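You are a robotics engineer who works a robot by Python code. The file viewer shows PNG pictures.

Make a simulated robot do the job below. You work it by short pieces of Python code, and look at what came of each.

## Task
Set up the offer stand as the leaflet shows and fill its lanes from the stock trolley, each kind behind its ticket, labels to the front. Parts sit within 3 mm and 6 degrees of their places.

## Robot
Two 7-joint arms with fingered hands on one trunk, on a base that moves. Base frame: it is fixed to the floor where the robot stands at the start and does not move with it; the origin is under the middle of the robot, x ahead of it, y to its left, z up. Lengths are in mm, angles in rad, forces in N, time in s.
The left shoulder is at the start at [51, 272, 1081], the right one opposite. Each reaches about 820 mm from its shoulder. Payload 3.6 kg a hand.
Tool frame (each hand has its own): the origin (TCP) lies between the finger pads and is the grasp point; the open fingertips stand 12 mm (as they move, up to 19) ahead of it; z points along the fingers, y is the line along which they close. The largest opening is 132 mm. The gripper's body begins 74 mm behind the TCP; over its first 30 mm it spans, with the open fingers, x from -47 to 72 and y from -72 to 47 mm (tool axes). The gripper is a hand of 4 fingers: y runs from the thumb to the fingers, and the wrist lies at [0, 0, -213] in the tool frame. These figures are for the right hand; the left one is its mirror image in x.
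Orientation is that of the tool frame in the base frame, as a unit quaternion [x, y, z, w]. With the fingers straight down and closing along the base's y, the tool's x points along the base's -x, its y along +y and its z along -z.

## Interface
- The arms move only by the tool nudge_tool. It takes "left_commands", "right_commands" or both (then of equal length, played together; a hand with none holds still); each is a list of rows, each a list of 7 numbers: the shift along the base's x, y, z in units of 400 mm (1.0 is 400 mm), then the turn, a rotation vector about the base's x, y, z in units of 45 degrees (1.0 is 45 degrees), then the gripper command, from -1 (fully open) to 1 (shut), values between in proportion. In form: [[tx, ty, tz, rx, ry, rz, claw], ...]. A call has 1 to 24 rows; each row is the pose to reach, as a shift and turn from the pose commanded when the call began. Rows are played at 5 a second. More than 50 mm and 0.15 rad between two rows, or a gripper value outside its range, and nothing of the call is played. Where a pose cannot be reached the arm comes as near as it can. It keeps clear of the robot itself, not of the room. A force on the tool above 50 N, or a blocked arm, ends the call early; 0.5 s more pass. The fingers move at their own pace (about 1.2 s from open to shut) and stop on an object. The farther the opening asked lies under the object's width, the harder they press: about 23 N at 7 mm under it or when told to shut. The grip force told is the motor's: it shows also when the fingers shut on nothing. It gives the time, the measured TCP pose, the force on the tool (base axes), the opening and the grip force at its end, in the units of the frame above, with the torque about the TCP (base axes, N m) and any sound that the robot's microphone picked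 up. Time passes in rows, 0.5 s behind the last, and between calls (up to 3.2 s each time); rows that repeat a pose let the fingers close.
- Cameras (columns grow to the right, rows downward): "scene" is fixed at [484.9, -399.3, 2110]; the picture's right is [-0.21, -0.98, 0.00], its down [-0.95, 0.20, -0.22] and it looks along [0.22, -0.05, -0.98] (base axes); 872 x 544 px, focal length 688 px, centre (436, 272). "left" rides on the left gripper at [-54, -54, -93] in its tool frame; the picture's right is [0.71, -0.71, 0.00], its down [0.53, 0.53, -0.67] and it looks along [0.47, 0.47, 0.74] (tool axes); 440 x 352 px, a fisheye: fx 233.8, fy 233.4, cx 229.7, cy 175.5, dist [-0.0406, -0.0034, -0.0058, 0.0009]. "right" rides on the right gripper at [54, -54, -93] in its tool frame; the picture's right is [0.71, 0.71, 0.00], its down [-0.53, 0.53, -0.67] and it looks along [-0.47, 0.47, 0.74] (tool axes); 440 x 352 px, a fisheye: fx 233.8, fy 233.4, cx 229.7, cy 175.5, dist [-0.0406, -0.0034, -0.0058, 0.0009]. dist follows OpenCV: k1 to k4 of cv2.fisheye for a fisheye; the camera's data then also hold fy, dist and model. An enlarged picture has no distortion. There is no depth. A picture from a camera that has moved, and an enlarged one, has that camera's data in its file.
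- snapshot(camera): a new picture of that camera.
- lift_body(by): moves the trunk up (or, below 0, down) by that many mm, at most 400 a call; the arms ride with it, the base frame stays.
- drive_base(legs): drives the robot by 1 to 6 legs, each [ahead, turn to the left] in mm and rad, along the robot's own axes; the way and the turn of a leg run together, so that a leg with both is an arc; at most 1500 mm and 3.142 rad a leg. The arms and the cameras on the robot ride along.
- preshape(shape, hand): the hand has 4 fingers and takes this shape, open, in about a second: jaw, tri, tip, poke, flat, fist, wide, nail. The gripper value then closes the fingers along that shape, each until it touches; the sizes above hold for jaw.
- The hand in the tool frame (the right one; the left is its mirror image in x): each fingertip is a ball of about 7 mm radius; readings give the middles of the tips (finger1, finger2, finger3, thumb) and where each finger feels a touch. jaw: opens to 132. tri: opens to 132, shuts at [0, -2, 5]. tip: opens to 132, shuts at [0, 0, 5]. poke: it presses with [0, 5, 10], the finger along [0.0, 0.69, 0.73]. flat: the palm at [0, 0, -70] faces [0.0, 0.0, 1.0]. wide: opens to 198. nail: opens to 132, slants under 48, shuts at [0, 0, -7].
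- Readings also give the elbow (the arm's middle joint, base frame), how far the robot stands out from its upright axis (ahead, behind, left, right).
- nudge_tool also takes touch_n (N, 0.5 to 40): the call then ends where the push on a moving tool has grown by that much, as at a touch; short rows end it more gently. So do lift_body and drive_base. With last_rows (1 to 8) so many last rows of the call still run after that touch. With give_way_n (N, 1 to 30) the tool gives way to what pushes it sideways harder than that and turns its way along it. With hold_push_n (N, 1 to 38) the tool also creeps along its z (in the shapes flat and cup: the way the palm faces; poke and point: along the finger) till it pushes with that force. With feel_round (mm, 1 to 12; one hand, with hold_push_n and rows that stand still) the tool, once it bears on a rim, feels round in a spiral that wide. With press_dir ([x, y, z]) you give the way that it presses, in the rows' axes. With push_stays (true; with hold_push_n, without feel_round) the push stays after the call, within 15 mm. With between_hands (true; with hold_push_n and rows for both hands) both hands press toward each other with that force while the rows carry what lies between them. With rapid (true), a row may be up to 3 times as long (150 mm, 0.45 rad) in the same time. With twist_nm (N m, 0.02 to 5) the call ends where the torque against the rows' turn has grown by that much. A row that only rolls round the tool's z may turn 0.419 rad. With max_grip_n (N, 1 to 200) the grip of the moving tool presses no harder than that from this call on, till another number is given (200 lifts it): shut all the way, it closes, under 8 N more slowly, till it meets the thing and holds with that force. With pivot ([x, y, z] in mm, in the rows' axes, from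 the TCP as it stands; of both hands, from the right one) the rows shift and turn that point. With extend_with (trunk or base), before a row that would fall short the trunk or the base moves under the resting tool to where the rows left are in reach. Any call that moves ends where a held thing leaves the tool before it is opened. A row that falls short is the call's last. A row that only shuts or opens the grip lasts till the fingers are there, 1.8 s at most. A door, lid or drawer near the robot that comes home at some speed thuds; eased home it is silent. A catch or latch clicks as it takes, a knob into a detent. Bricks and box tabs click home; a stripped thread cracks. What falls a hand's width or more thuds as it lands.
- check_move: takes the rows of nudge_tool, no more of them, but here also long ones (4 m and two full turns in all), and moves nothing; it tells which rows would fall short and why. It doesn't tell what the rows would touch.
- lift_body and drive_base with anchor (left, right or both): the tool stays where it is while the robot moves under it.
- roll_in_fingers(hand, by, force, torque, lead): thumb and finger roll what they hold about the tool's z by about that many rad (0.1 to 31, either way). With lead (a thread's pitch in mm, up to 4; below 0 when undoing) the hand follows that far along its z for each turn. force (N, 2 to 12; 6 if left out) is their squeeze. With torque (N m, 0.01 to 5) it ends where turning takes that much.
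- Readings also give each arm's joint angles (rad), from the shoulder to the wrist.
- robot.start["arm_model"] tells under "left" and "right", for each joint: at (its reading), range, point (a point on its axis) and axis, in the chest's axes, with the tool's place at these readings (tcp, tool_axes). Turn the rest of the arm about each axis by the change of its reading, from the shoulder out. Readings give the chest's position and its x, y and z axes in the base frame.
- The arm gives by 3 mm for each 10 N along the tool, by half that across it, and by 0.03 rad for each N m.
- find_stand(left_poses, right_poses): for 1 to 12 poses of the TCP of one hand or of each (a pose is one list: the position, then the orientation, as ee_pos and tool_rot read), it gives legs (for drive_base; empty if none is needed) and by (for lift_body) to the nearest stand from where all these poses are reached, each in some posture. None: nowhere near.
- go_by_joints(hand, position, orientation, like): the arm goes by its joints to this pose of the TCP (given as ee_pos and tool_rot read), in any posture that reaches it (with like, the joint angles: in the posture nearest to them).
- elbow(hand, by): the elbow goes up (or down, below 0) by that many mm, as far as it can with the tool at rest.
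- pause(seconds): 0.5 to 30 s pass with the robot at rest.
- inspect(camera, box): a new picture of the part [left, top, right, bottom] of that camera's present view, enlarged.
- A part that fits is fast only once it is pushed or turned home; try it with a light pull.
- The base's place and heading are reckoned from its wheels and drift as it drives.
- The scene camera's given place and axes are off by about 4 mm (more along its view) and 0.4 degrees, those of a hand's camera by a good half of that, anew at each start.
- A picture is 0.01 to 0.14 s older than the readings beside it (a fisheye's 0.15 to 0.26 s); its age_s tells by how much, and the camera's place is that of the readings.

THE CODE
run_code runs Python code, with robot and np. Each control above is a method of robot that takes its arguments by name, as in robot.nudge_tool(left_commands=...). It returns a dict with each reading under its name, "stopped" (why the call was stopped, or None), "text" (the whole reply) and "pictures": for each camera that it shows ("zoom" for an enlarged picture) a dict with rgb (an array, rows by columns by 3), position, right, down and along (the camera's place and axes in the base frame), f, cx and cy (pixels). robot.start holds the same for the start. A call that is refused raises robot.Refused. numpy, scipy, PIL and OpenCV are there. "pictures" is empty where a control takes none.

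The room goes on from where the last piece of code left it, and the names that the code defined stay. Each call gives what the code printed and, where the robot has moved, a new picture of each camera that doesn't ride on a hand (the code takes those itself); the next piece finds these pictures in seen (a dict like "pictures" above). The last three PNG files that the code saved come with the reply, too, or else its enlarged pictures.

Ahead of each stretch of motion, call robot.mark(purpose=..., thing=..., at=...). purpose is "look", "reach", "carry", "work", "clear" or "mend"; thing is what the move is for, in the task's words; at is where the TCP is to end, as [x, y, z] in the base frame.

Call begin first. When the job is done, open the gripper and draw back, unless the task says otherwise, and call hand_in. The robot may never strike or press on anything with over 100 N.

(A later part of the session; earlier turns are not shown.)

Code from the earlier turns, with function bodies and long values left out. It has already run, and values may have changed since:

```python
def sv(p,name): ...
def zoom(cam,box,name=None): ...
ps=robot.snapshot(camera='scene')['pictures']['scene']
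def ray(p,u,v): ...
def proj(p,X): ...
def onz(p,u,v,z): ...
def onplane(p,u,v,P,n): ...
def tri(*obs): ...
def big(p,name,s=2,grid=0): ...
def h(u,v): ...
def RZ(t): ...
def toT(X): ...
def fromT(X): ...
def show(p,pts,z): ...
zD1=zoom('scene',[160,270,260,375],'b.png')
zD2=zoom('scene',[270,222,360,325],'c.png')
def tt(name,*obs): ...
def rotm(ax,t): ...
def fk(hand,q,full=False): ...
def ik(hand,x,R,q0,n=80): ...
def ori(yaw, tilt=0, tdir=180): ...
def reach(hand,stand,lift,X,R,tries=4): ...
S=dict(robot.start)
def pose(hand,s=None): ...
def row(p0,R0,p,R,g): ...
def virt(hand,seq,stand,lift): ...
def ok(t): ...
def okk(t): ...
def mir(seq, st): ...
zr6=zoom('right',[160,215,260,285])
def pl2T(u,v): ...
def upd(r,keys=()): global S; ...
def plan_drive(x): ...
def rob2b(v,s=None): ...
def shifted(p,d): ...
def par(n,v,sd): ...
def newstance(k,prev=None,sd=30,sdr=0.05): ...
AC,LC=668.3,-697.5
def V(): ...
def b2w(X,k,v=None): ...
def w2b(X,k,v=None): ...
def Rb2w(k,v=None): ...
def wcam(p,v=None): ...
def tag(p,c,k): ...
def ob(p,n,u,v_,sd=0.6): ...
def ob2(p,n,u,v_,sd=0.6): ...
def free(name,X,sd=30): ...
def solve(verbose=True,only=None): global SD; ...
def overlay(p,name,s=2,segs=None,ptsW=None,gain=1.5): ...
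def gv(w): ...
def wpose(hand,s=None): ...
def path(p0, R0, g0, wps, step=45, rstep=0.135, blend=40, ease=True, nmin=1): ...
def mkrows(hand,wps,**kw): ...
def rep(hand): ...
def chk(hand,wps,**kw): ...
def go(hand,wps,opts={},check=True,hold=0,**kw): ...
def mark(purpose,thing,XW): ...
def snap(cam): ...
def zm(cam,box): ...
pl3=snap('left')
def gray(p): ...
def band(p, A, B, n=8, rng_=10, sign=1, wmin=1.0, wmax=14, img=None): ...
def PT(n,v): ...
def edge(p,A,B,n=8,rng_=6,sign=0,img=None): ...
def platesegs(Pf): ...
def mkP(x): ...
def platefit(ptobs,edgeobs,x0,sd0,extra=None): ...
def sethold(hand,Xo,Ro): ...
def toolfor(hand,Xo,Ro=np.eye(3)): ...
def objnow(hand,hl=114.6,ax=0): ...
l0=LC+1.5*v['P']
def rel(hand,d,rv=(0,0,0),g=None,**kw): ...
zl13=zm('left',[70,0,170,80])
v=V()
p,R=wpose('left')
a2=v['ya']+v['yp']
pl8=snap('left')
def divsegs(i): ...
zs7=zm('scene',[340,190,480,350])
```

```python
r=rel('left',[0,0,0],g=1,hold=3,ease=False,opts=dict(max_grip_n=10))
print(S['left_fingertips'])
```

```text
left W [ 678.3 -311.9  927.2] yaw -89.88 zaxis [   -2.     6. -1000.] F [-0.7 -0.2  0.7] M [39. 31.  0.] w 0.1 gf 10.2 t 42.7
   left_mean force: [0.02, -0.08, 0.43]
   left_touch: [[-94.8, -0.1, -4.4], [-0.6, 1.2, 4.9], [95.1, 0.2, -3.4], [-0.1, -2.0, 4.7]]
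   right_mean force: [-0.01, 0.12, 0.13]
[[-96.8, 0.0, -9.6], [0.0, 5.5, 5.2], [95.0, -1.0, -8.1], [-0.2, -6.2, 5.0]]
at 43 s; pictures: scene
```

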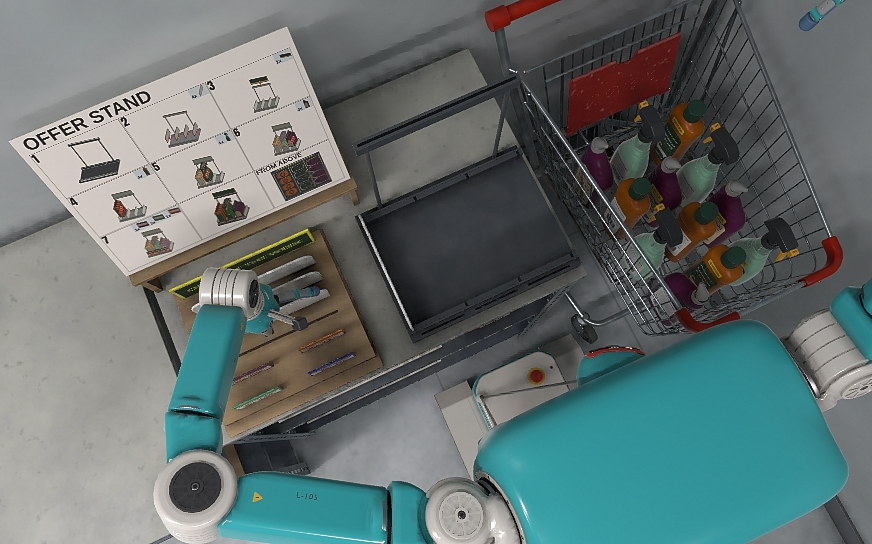

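```python
def carry_div(i,j):
    v=V(); ai=v['ya']+i*v['yp']; lj=LC+(1.5-j)*v['P']
    sethold('left',[ai,v['yl'],v['zd']-70],RZ(np.radians(-90)))
    mark('carry',f'divider {i+1}',[AC,lj,923])
    p,R=wpose('left'); X,Rt=toolfor('left',[AC,lj,v['zr']+6])
    r=go('left',[([p[0],p[1],965],R),([p[0],p[1],1020],R),([AC,min(lj+60,-560),1020],Rt),(X+[0,0,35],Rt),(X,Rt)],step=36,rstep=0.135,blend=30)
    objnow('left'); print('target',AC,lj)
    return lj
def lookdiv(j):
    v=V(); c=wcam(ps); uv=proj(c,PT(('n',j,-1,0,1),v))[0]; global zsF,zlB
    zsF=zm('scene',[uv[0]-35,uv[1]-32,uv[0]+35,uv[1]+18]); zlB=zm('left',[70,0,170,80])
    overlay(zlB,'a.png',gain=1.8); overlay(zsF,'b.png',s=1,gain=1.6)
lj=carry_div(1,1); lookdiv(1)
```

```text
left W [ 668.6 -642.3  942. ] yaw -0.01 zaxis [   -2.     2. -1000.] F [0.3 0.4 0.1] M [ -7.  53. -30.] w 0.1 gf 9.7 t 46.8
   left_touch: [[-93.9, -0.5, -4.1], [-0.7, 2.3, 5.4], [93.7, 0.9, -2.1], [-0.2, -2.0, 5.3]]
obj [ 668.2 -642.5  876.1] rpy [0.25, -0.24, -0.13] ends [ 553.6 -642.2  875.6] [ 782.8 -642.8  876.6]
target 668.3 -643.4351070840906
at 47 s; pictures: scene, a.png, b.png
```

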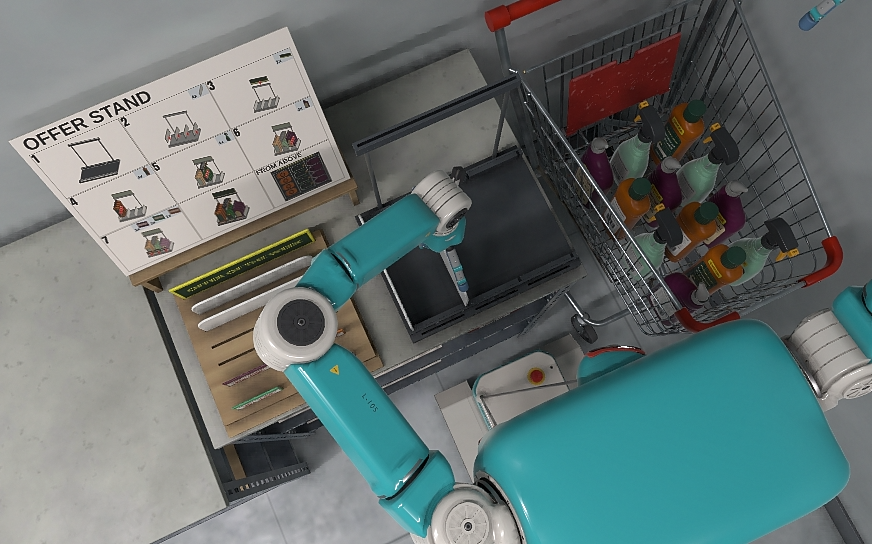

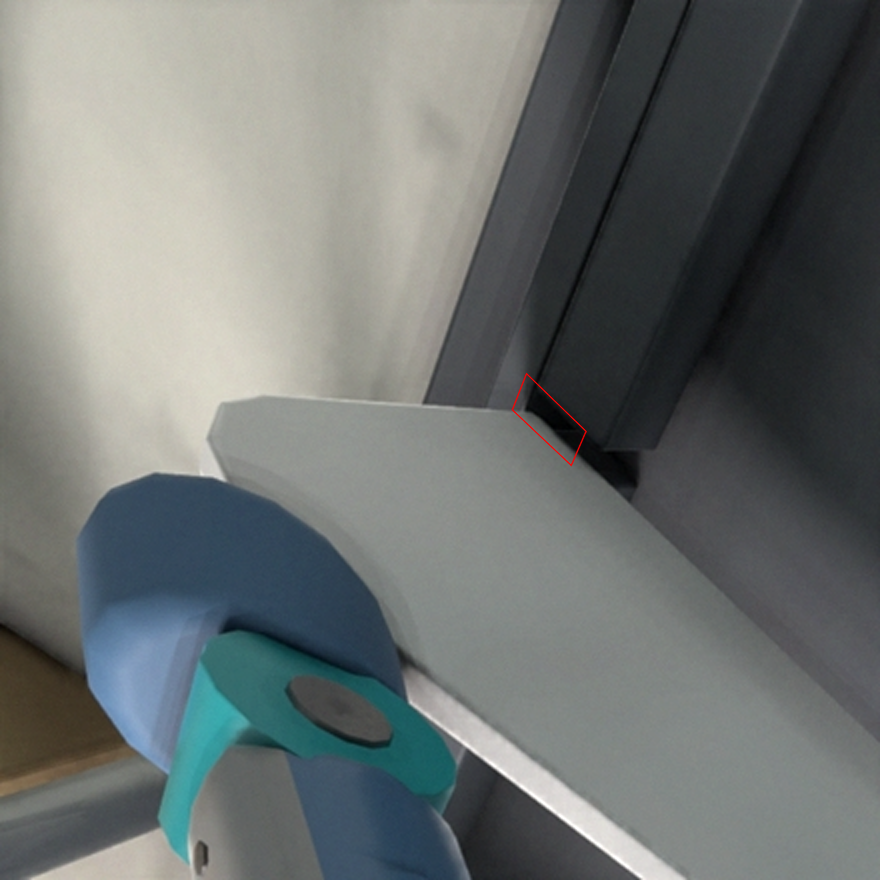

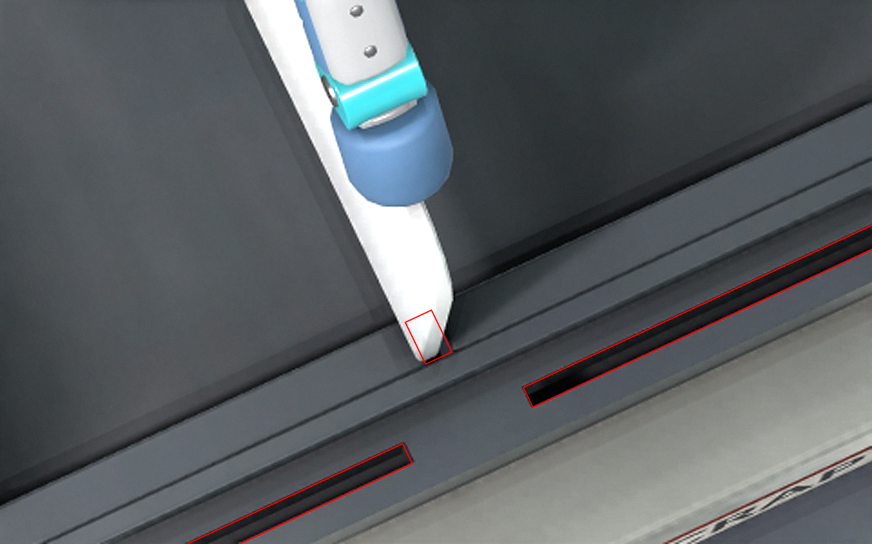

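```python
def divoff(j,FL,FR,Bd,Bn,zb=None):
    v=V(); X,Ro=objnow('left'); zb=zb or X[2]
    c=wcam(zsF); f=(onz(c,*FL,zb)+onz(c,*FR,zb))/2-PT(('n',j,-1,0,1),v)-[0.9,0,0]
    c=wcam(zlB); b=onz(c,*h(*Bd),zb)-onz(c,*h(*Bn),v['zr'])-[-0.9,0.55,0]
    print('front off',f[:2],'back off',b[:2]); return f[:2],b[:2]
f,b=divoff(1,(418,360),(438,353),(527,411),(539,385))
# bottom edge line in the scene: left face bottom edge
c=wcam(zsF); print(onz(c,244,0,876),onz(c,330,180,876),onz(c,418,360,876))
```

```text
obj [ 668.2 -642.5  876.1] rpy [0.25, -0.24, -0.13] ends [ 553.6 -642.2  875.6] [ 782.8 -642.8  876.6]
front off [-0.7  2.1] back off [-0.8  1.4]
[ 621.  -639.7  876. ] [ 587.  -639.5  876. ] [ 553.1 -639.6  876. ]
at 47 s; pictures: none, as the robot has not moved
```

```python
def seat(f,b,drop=23.5,tn=6):
    p,R=wpose('left'); d=np.r_[-(f+b)/2,0]; R2=RZ((f[1]-b[1])/229)@R
    rows=mkrows('left',[(p+d+[0,0,-1],R2)],ease=False)
    for z in list(np.arange(2,7,1.7))+list(np.linspace(9,drop,6)): rows+=mkrows('left',[(p+d+[0,0,-z],R2)],ease=False)
    r=upd(robot.nudge_tool(left_commands=rows,touch_n=tn)); rep('left'); objnow('left')
seat(f,b); lookdiv(1)
```

```text
STOPPED: stopped in row 6 (left hand): the force on the tool changed by as much as was asked; the commanded pose now lies on the row's line, as far along as the tool got
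left W [ 669.1 -644.6  938.9] yaw -0.01 zaxis [   -3.     6. -1000.] F [ 0.3 -0.1 -1.8] M [  7. -12.   0.] w 0.1 gf 10.2 t 48.5
   left_touch: [[-93.6, 0.4, -2.5], [-0.1, 2.0, 4.9], [94.9, 0.9, -4.0], [-0.2, -1.7, 4.5]]
obj [ 668.6 -644.5  873. ] rpy [0.49, -0.16, -0.13] ends [ 554.  -644.3  872.7] [ 783.2 -644.8  873.3]
at 48 s; pictures: scene, a.png, b.png
```

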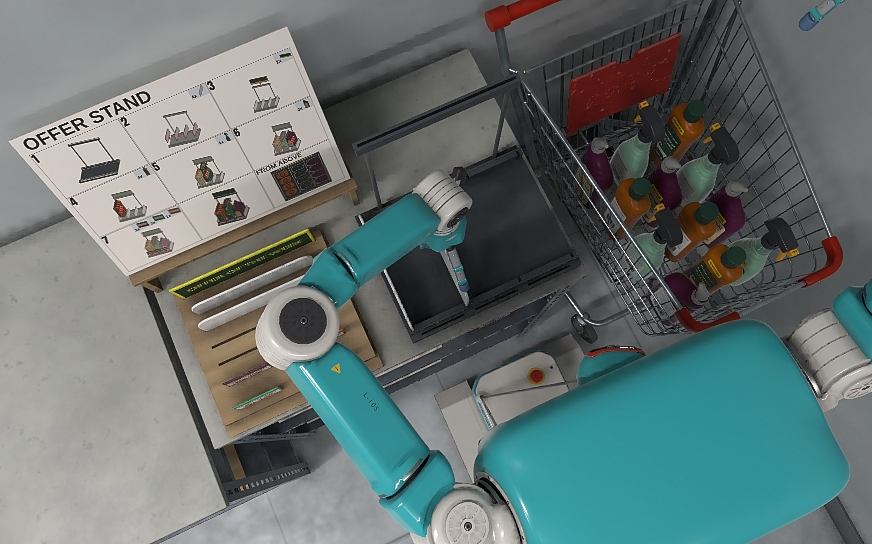

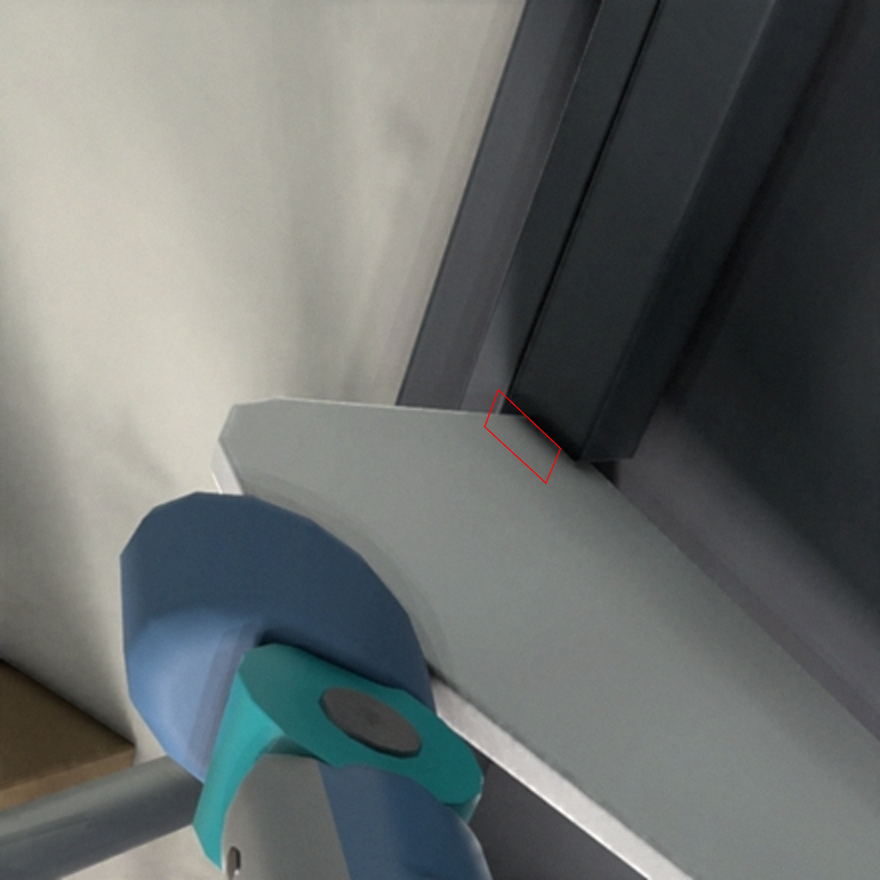

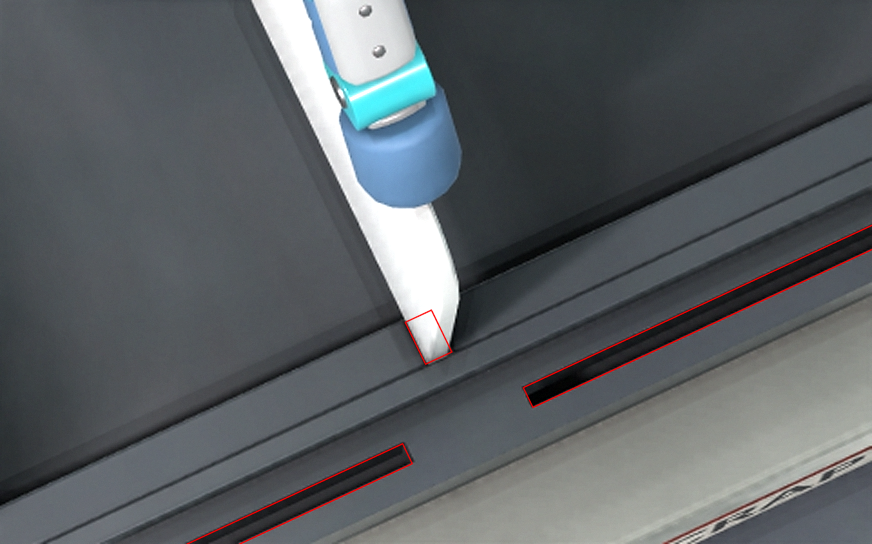

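```python
seat(np.array([-1.2,-0.2]),np.array([-1.2,-0.2]),drop=20); lookdiv(1)
```

```text
STOPPED: stopped in row 10 (left hand): the force on the tool changed by as much as was asked; the commanded pose now lies on the row's line, as far along as the tool got
left W [ 670.2 -643.8  923.5] yaw -0.01 zaxis [    4.     3. -1000.] F [-0.2  0.   2.8] M [-17. -27. -30.] w 0.1 gf 10.0 t 51.2
   left_touch: [[-94.2, 0.1, -3.6], [-0.2, 2.3, 4.8], [95.3, -1.1, -3.4], [-1.0, -2.0, 4.5]]
obj [ 670.3 -644.   857.6] rpy [0.32, -0.6, -0.13] ends [ 555.7 -643.7  856.4] [ 784.9 -644.2  858.8]
at 51 s; pictures: scene, a.png, b.png
```

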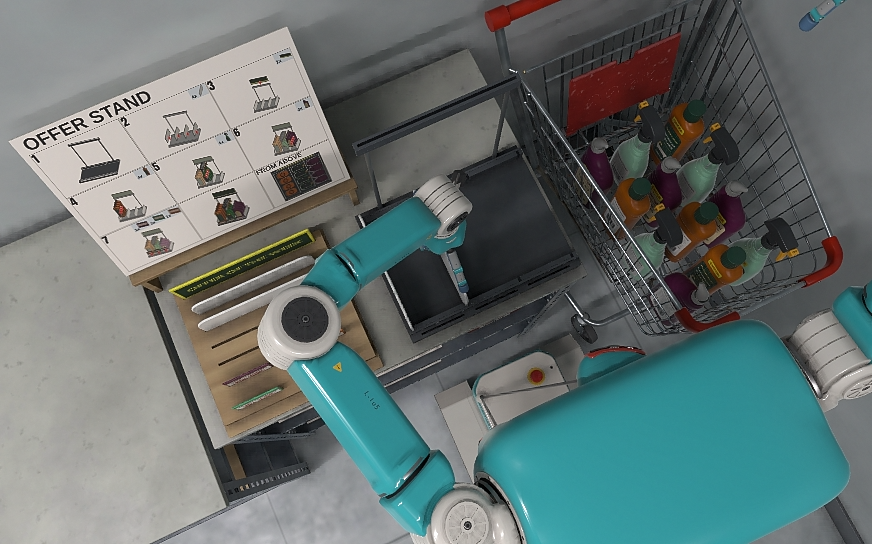

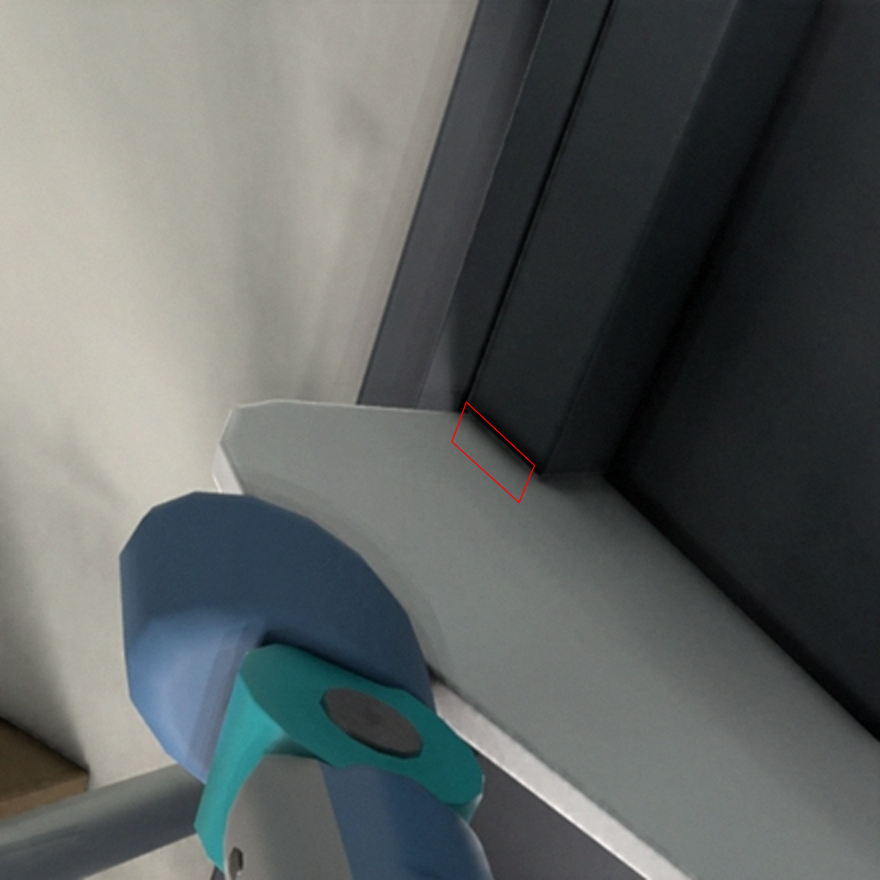

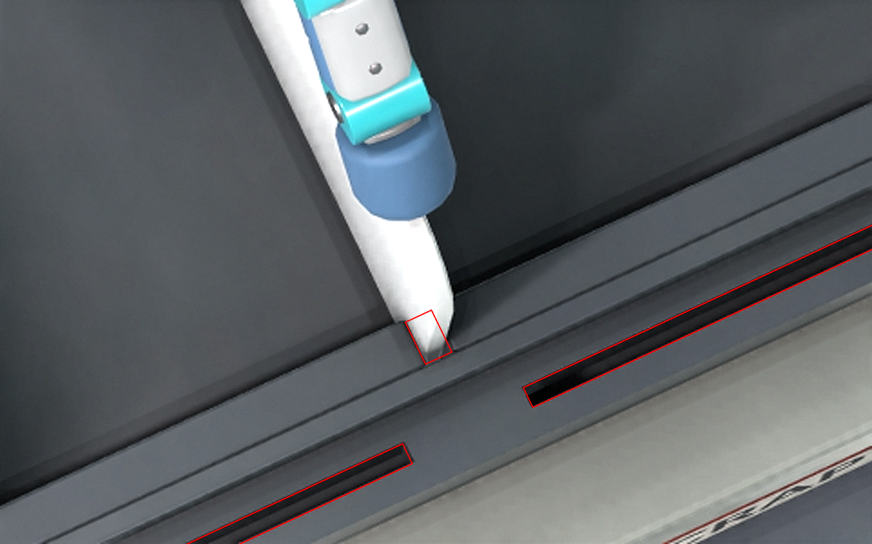

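```python
def release_to_div(i):
    v=V(); p,R=wpose('left'); ai=v['ya']+i*v['yp']
    mark('clear',f'divider {i}',p+[0,0,45])
    r=go('left',[(p,R,gv(15))],hold=2,nmin=1,ease=False)
    assert 'left_touch' not in r or all(not isinstance(t,(list,tuple,np.ndarray)) for t in (r['left_touch'][1],r['left_touch'][3])), r.get('left_touch')
    mark('reach',f'divider {i+1}',[ai,v['yl'],927])
    r=go('left',[(p+[0,0,55],R),([ai,v['yl'],985],ori(-90)),([ai,v['yl'],950],ori(-90))],blend=30)
    print(S['left_fingertips'])
    return ai
a3=release_to_div(2)
r=go('left',[([a3-0.3,v['yl'],927],ori(-90))],opts=dict(touch_n=3),step=5,ease=False)
pl9=snap('left'); overlay(pl9,'a.png',segs=divsegs(2)+divsegs(3),gain=1.1)
```

```text
left W [ 669.7 -644.5  922.3] yaw -0.01 zaxis [   -7.     5. -1000.] F [0.6 0.  2.3] M [-14. 189. -20.] w 14.0 gf 0.1 t 53.1
   left_mean force: [-0.22, -0.07, 2.56]
   left_touch: [-, -, [94.8, -0.3, -3.0], -]
   right_mean force: [0.22, -0.02, 0.06]
left W [ 711.4 -310.5  950.7] yaw -89.56 zaxis [   -1.   -11. -1000.] F [ 0.9 -0.5  0.2] M [  5. -22.  10.] w 14.1 gf 0.1 t 56.6
[[-95.9, 0.6, -10.3], [0.5, 15.2, 5.4], [89.6, -0.4, -4.3], [0.0, -13.7, 5.2]]
STOPPED: stopped in row 5 (left hand): the force on the tool changed by as much as was asked; the commanded pose now lies on the row's line, as far along as the tool got
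left W [ 712.4 -313.2  928.3] yaw -90.13 zaxis [    1.     8. -1000.] F [-0.4  0.4 -0.2] M [-7. 12.  0.] w 15.8 gf 0.0 t 58.5
at 58 s; pictures: scene, a.png
```

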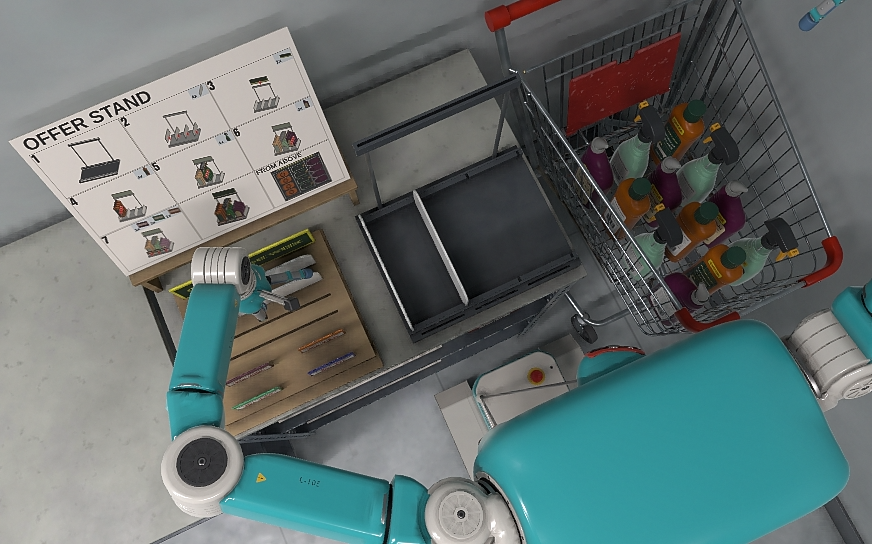

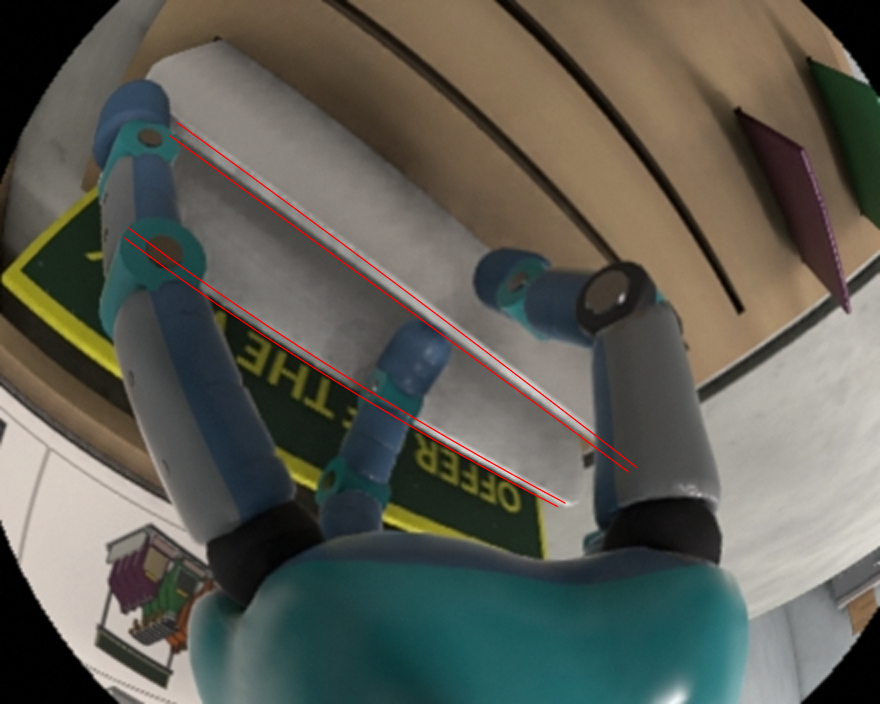

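```python
print(S['left_fingertips'])
r=rel('left',[-0.5,1.0,-0.5],g=1,hold=3,ease=False,opts=dict(max_grip_n=10))
print(S['left_fingertips'])
```

```text
[[-95.9, 0.6, -10.3], [0.5, 14.3, 5.5], [95.2, 0.2, -7.9], [0.0, -13.7, 5.2]]
left W [ 711.7 -310.2  928.6] yaw -90.13 zaxis [    1.     8. -1000.] F [ 0.2 -0.1  0.8] M [ 63.   5. -10.] w 0.0 gf 9.7 t 59.8
   left_mean force: [0.08, -0.55, 0.38]
   left_touch: [[-94.6, 0.2, -3.5], [0.0, 1.9, 4.8], [92.2, -0.2, -1.2], [-0.2, -1.8, 5.3]]
   right_mean force: [-0.28, 0.09, 0.08]
[[-94.6, -0.1, -9.4], [-0.6, 5.6, 4.9], [92.9, 0.4, -7.4], [1.0, -5.5, 5.4]]
at 60 s; pictures: scene
```

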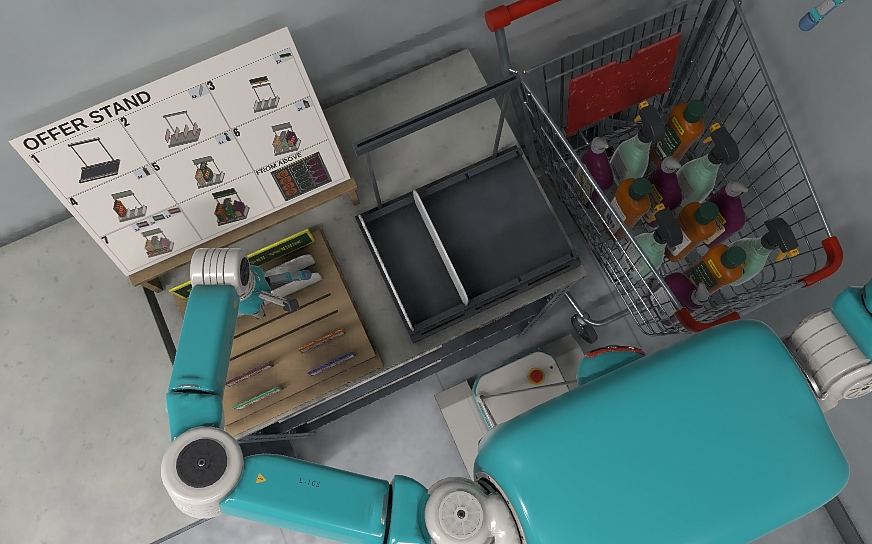

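```python
def carry_div(i,j):
    v=V(); ai=v['ya']+i*v['yp']; lj=LC+(1.5-j)*v['P']
    sethold('left',[ai,v['yl'],v['zd']-70],RZ(np.radians(-90)))
    mark('carry',f'divider {i+1}',[AC,lj,923])
    p,R=wpose('left'); X,Rt=toolfor('left',[AC+1.0,lj-1.0,v['zr']+8])
    r=go('left',[([p[0],p[1],965],R),([p[0],p[1],1022],R),([AC-15,-570,1022],Rt),([AC-5,X[1],1015],Rt),(X+[0,0,25],Rt),(X,Rt)],step=42,rstep=0.138,blend=30)
    objnow('left'); print('target',AC,lj)
    return lj
lj=carry_div(2,2); lookdiv(2)
```

```text
left W [ 668.6 -754.   945.6] yaw -0.12 zaxis [   -4.     2. -1000.] F [ 0.8  0.2 -0.2] M [12.  7. 50.] w 0.0 gf 10.3 t 64.2
   left_touch: [[-94.1, 0.4, -3.1], [0.5, 2.0, 4.7], [92.1, 0.3, -0.9], [0.8, -2.3, 5.0]]
obj [ 670.  -753.9  878.3] rpy [0.08, -0.27, 0.01] ends [ 555.4 -754.   877.8] [ 784.6 -753.9  878.9]
target 668.3 -751.5648929159094
at 64 s; pictures: scene, a.png, b.png
```

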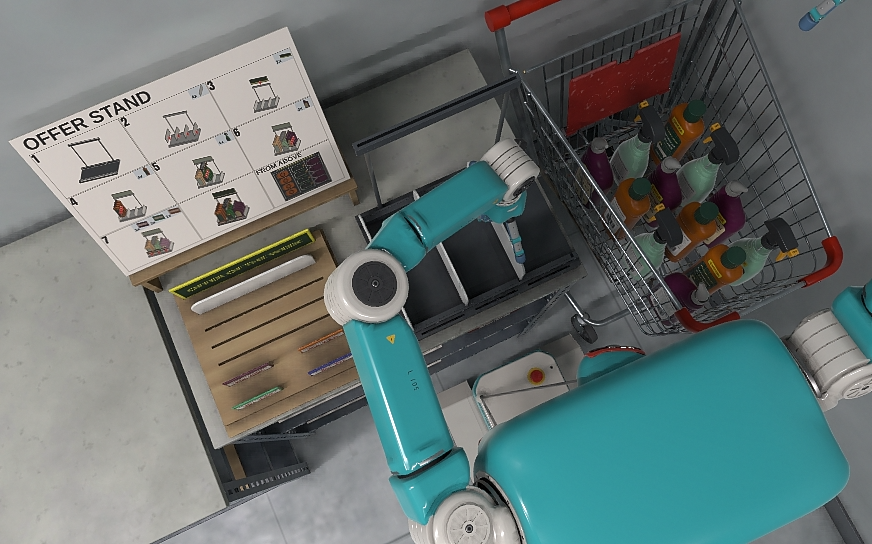

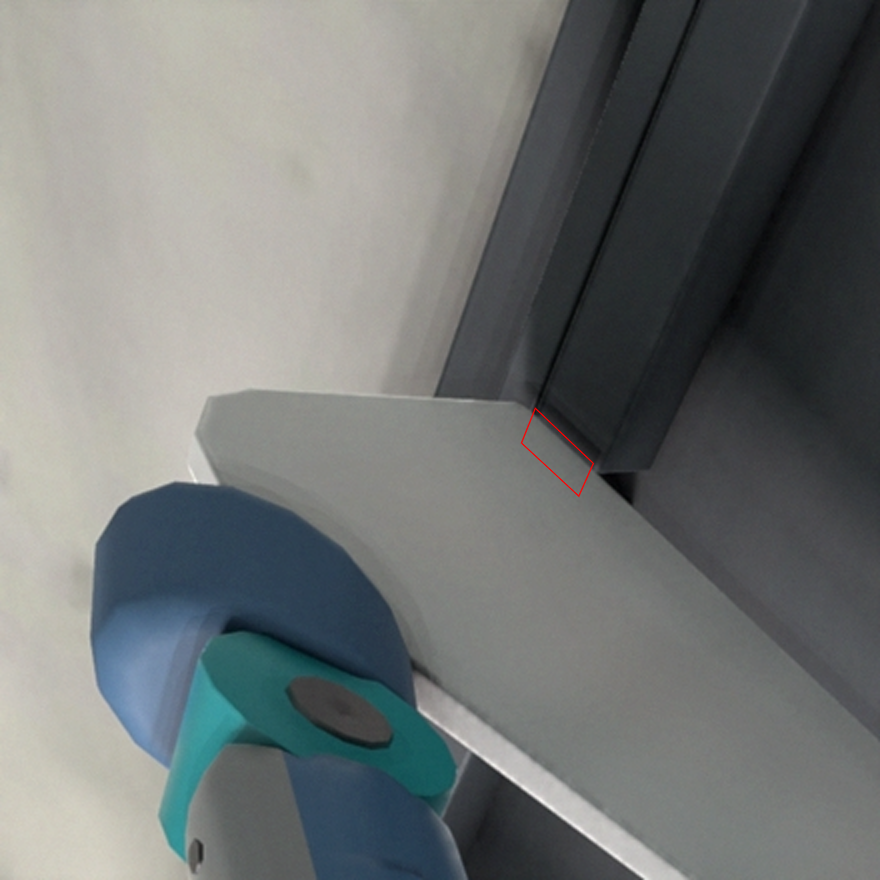

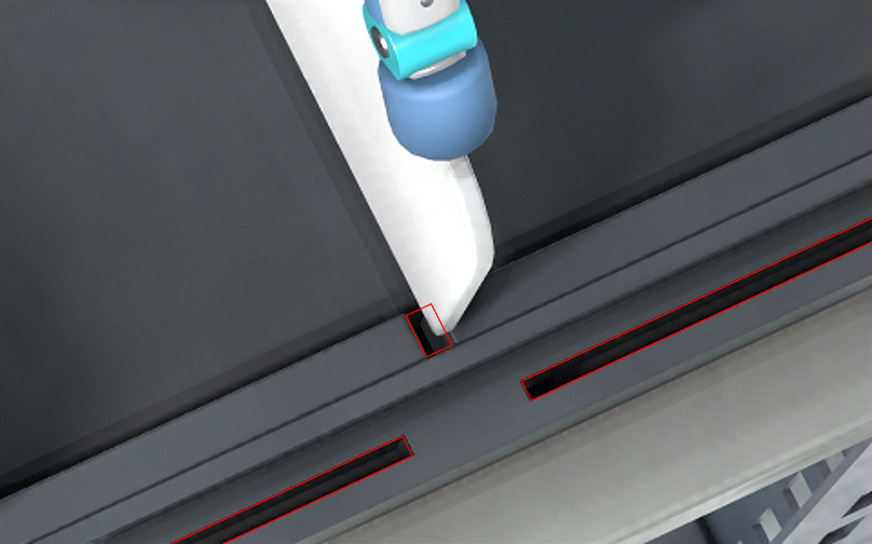

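```python
f,b=divoff(2,(436,336),(455,328),(517,402),(541,407))
c=wcam(zsF); print(onz(c,266,0,878.3),onz(c,436,336,878.3))
```

```text
obj [ 670.  -753.9  878.3] rpy [0.08, -0.27, 0.01] ends [ 555.4 -754.   877.8] [ 784.6 -753.9  878.9]
front off [ 0.5 -1. ] back off [ 0.7 -1.2]
[ 618.5 -750.8  878.3] [ 554.2 -750.8  878.3]
at 64 s; pictures: none, as the robot has not moved
```

```python
seat(np.array([0,-1.0]),np.array([0,-1.2]),drop=26); lookdiv(2)
```

```text
STOPPED: stopped in row 10 (left hand): the force on the tool changed by as much as was asked; the commanded pose now lies on the row's line, as far along as the tool got
left W [ 669.2 -752.2  925.3] yaw -0.12 zaxis [  -10.     1. -1000.] F [0.1 0.3 0.8] M [ -4. 146.   0.] w 0.0 gf 9.9 t 67.0
   left_touch: [[-94.6, -0.1, -3.0], [0.4, 2.2, 4.9], [91.8, 0.3, -0.2], [0.2, -2.6, 4.5]]
obj [ 670.2 -752.2  858. ] rpy [0.01, 0.09, 0.01] ends [ 555.6 -752.2  858.2] [ 784.8 -752.2  857.8]
at 67 s; pictures: scene, a.png, b.png
```

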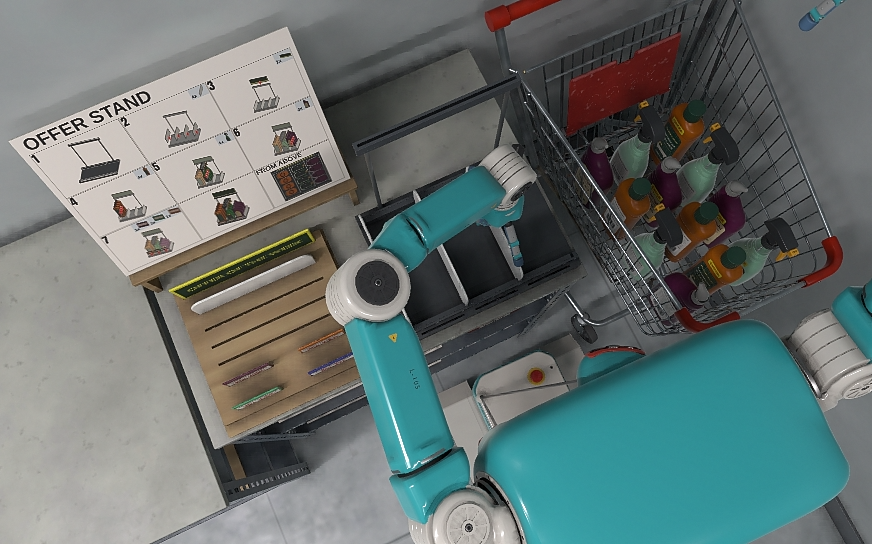

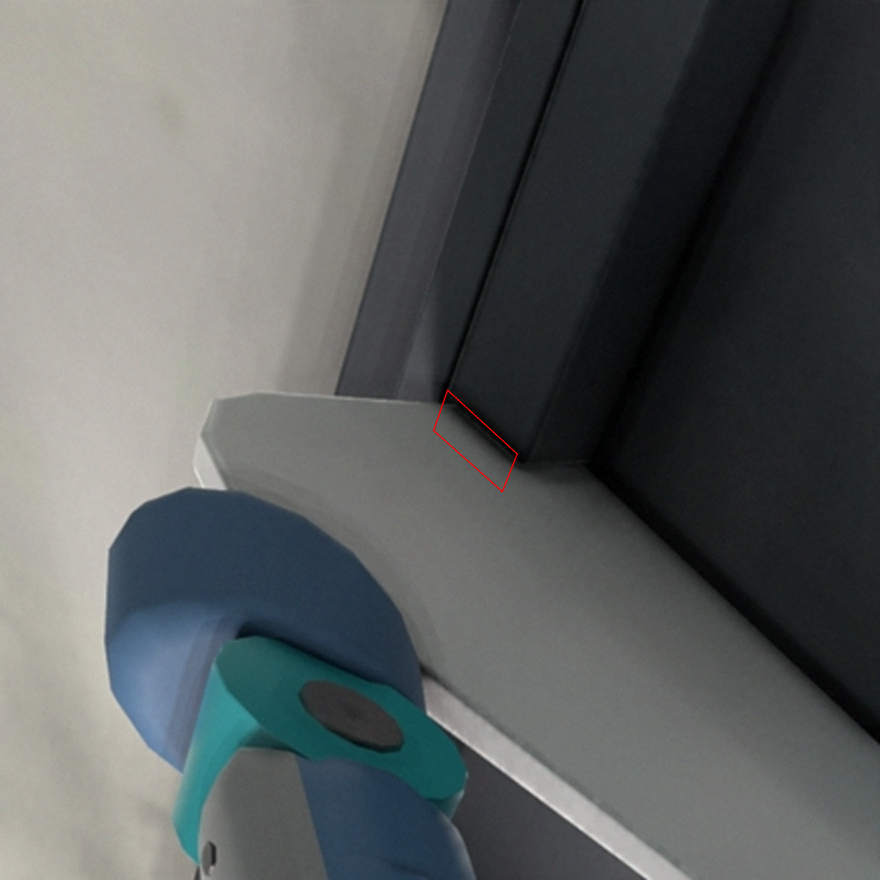

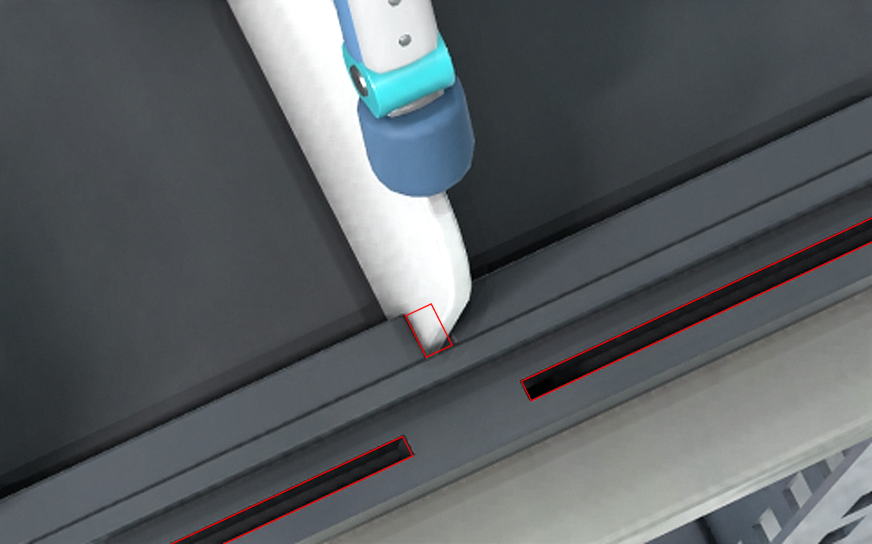

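```python
def tool_of(p,s_pose):  # not used
    pass
def toolray(p,hand,u,v_):
    # ray in tool frame from nominal mount
    o,d=ray(p,u,v_); M=np.stack([p['right'],p['down'],p['along']],1)
    c=M.T@d
    if hand=='left': Mt=np.array([[.707,-.707,0],[.526,.526,-.668],[.473,.473,.744]]).T; ot=np.array([-54,-54,-93.])
    else: Mt=np.array([[.707,.707,0],[-.526,.526,-.668],[-.473,.473,.744]]).T; ot=np.array([54,-54,-93.])
    return ot,Mt@c
for nm,uv,xp in [('f2 distal',(368,388),-7),('f2 mid',(328,487),-9),('th distal',(517,283),-7),('th mid',(603,295),-9)]:
    o,d=toolray(pl8,'left',*h(*uv)); print(nm,o+d*(xp-o[0])/d[0])
def triW(*obs): return tri(*[(wcam(p),u,v_) for p,u,v_ in obs])
print('hdr TR',triW((zD2,400,40),(pl8,*h(29,300)),(pl9,*h(3,277)),(pl3,*h(69,295))))
print('hdr TL',triW((zD1,224,108),(zr6,*h(657,322))))
v=V()
for u,v_ in [(441,100)]: print(onz(wcam(zD2),u,v_,v['zy']))
print(onz(wcam(zD1),301,154,v['zy']), v['ya']+3*v['yp'])
```

```text
f2 distal [-7.  28.6 -6.1]
f2 mid [ -9.   36.3 -35.9]
th distal [ -7.  -24.1 -10.8]
th mid [ -9.  -41.1 -34.1]
hdr TR (array([ 784. , -440.3,  945.1]), [0.6, 1.3, 1.4, 2.2])
hdr TL (array([ 783.6, -181.4,  946.1]), [0.2, 0.2])
[ 780.9 -441.7  876.5]
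[ 780.8 -181.2  876.5] 745.5389548401172
at 67 s; pictures: none, as the robot has not moved
```

```python
v=V(); p,R=wpose('left'); a4=v['ya']+3*v['yp']
mark('clear','divider 3',p+[0,0,45])
r=go('left',[(p,R,gv(15))],hold=2,nmin=1,ease=False)
assert all(not isinstance(t,(list,tuple,np.ndarray)) for t in (r.get('left_touch',[0]*4)[1],r.get('left_touch',[0]*4)[3]))
mark('reach','divider 4',[a4,v['yl'],927])
Rt=ori(-90,10)
r=go('left',[(p+[0,0,55],R),([690,-520,990],ori(-50,4)),([a4-4,v['yl'],990],Rt),([a4-1.5,v['yl'],950],Rt)],blend=30)
r=go('left',[([a4-1.5,v['yl'],927],Rt)],opts=dict(touch_n=3),step=5,ease=False)
print(S['left_fingertips'])
pl10=snap('left'); overlay(pl10,'a.png',segs=divsegs(3),gain=1.1)
```

```text
left W [ 668.2 -751.7  924. ] yaw -0.12 zaxis [   -4.     1. -1000.] F [ 0.6 -0.5 -0.6] M [-39.  10. -40.] w 14.9 gf 0.1 t 68.5
   left_mean force: [0.06, 0.13, 1.15]
   right_mean force: [0.07, 0.17, -0.03]
left W [ 745.3 -312.7  950.5] yaw -90.05 zaxis [ 174.   -3. -985.] F [-0.5  0.1  0.3] M [-32.  -2.   0.] w 15.0 gf 0.1 t 72.5
left W [ 741.8 -311.3  927.8] yaw -90.26 zaxis [ 177.    6. -984.] F [ 0.5  0.1 -0.7] M [-48.  12. -30.] w 15.0 gf 0.0 t 74.0
[[-95.4, 0.1, -9.1], [0.3, 14.3, 4.2], [95.8, 0.7, -8.2], [-0.4, -13.8, 4.9]]
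at 74 s; pictures: scene, a.png
```

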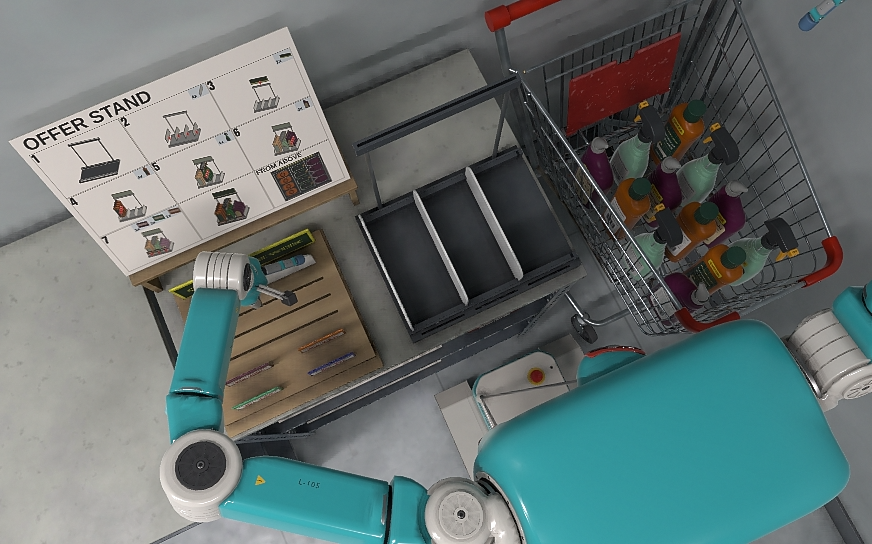

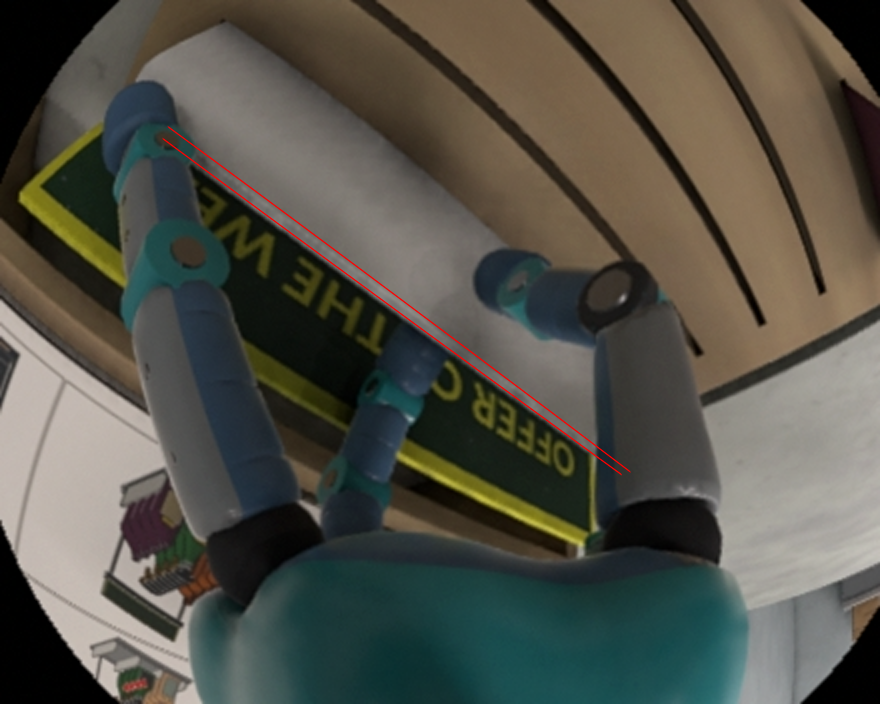

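```python
r=rel('left',[2.3,0,-0.5],g=1,hold=3,ease=False,opts=dict(max_grip_n=10))
print(S['left_fingertips'])
p,R=wpose('left'); l4=LC-1.5*v['P']
print(chk('left',[([a4,p[1],936],ori(-90)),([a4,p[1],1022],ori(-90)),([AC-15,-570,1022],ori(0)),([AC-5,l4,1015],ori(0)),([AC+4,l4-4,945],ori(0)),([AC+4,l4-4,920],ori(0))]))
```

```text
left W [ 744.4 -310.9  926.7] yaw -90.24 zaxis [ 178.    2. -984.] F [-0.5 -0.4  1. ] M [-73.  -2. -90.] w 1.6 gf 9.8 t 75.3
   left_mean force: [-0.51, -0.22, 1.06]
   left_touch: [[-96.1, 1.7, -4.3], [1.1, 4.5, 3.9], [93.5, 1.0, -4.4], [0.6, -0.7, 4.7]]
   right_mean force: [-0.15, -0.4, -0.11]
[[-95.4, 0.1, -9.1], [-0.3, 8.4, 5.3], [95.8, 0.7, -8.2], [0.5, -5.3, 3.9]]
every row is in reach
at 75 s; pictures: scene
```

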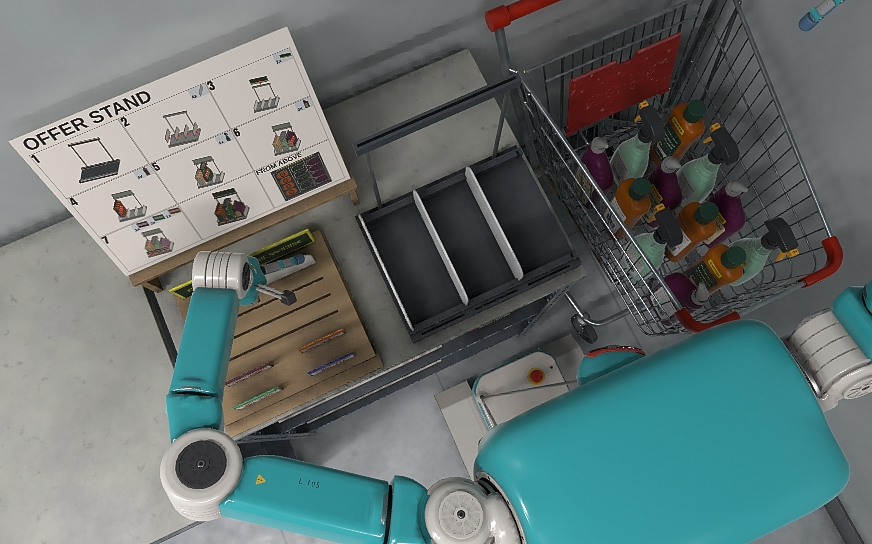

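```python
p,R=wpose('left'); pin=p+R@[0,1.7,4.5]; R1=ori(-90); p1=pin-R1@[0,1.0,4.5]+[0,0,7]
mark('carry','divider 4',[AC,l4,923])
r=go('left',[(p1,R1)],nmin=3,ease=False)
p,R=wpose('left')
sethold('left',[a4,v['yl'],p[2]+4-70],RZ(np.radians(-90)))
X,Rt=toolfor('left',[AC+1.0,l4,v['zr']+8])
r=go('left',[([p[0],p[1],970],R),([p[0]-3,p[1],1024],R),([AC-15,-570,1024],Rt),([AC-5,X[1],1015],Rt),(X+[0,0,25],Rt),(X,Rt)],step=42,rstep=0.138,blend=30)
objnow('left'); print('target',AC,l4); lookdiv(3)
```

```text
left W [ 746.  -309.9  935.1] yaw -89.79 zaxis [   -2.     3. -1000.] F [-0.2  0.  -0.7] M [-34. -12.   0.] w 0.9 gf 10.0 t 76.4
   left_touch: [[-91.4, 0.7, -0.6], [0.7, 3.1, 5.0], [93.4, 0.2, -2.2], [-0.1, -0.8, 4.4]]
left W [ 667.5 -858.3  945.3] yaw 0.22 zaxis [   -2.    -4. -1000.] F [-0.3  0.8  1.4] M [ -15. -141.  -10.] w 1.0 gf 10.5 t 81.5
   left_touch: [[-91.5, 0.2, -1.0], [-0.1, 3.5, 5.0], [93.4, -0.1, -0.3], [0.2, -1.0, 5.6]]
obj [ 668.9 -858.8  879.3] rpy [-0.07, -0.04, 0.01] ends [ 554.3 -858.8  879.2] [ 783.5 -858.8  879.4]
target 668.3 -859.6946787477281
at 82 s; pictures: scene, a.png, b.png
```

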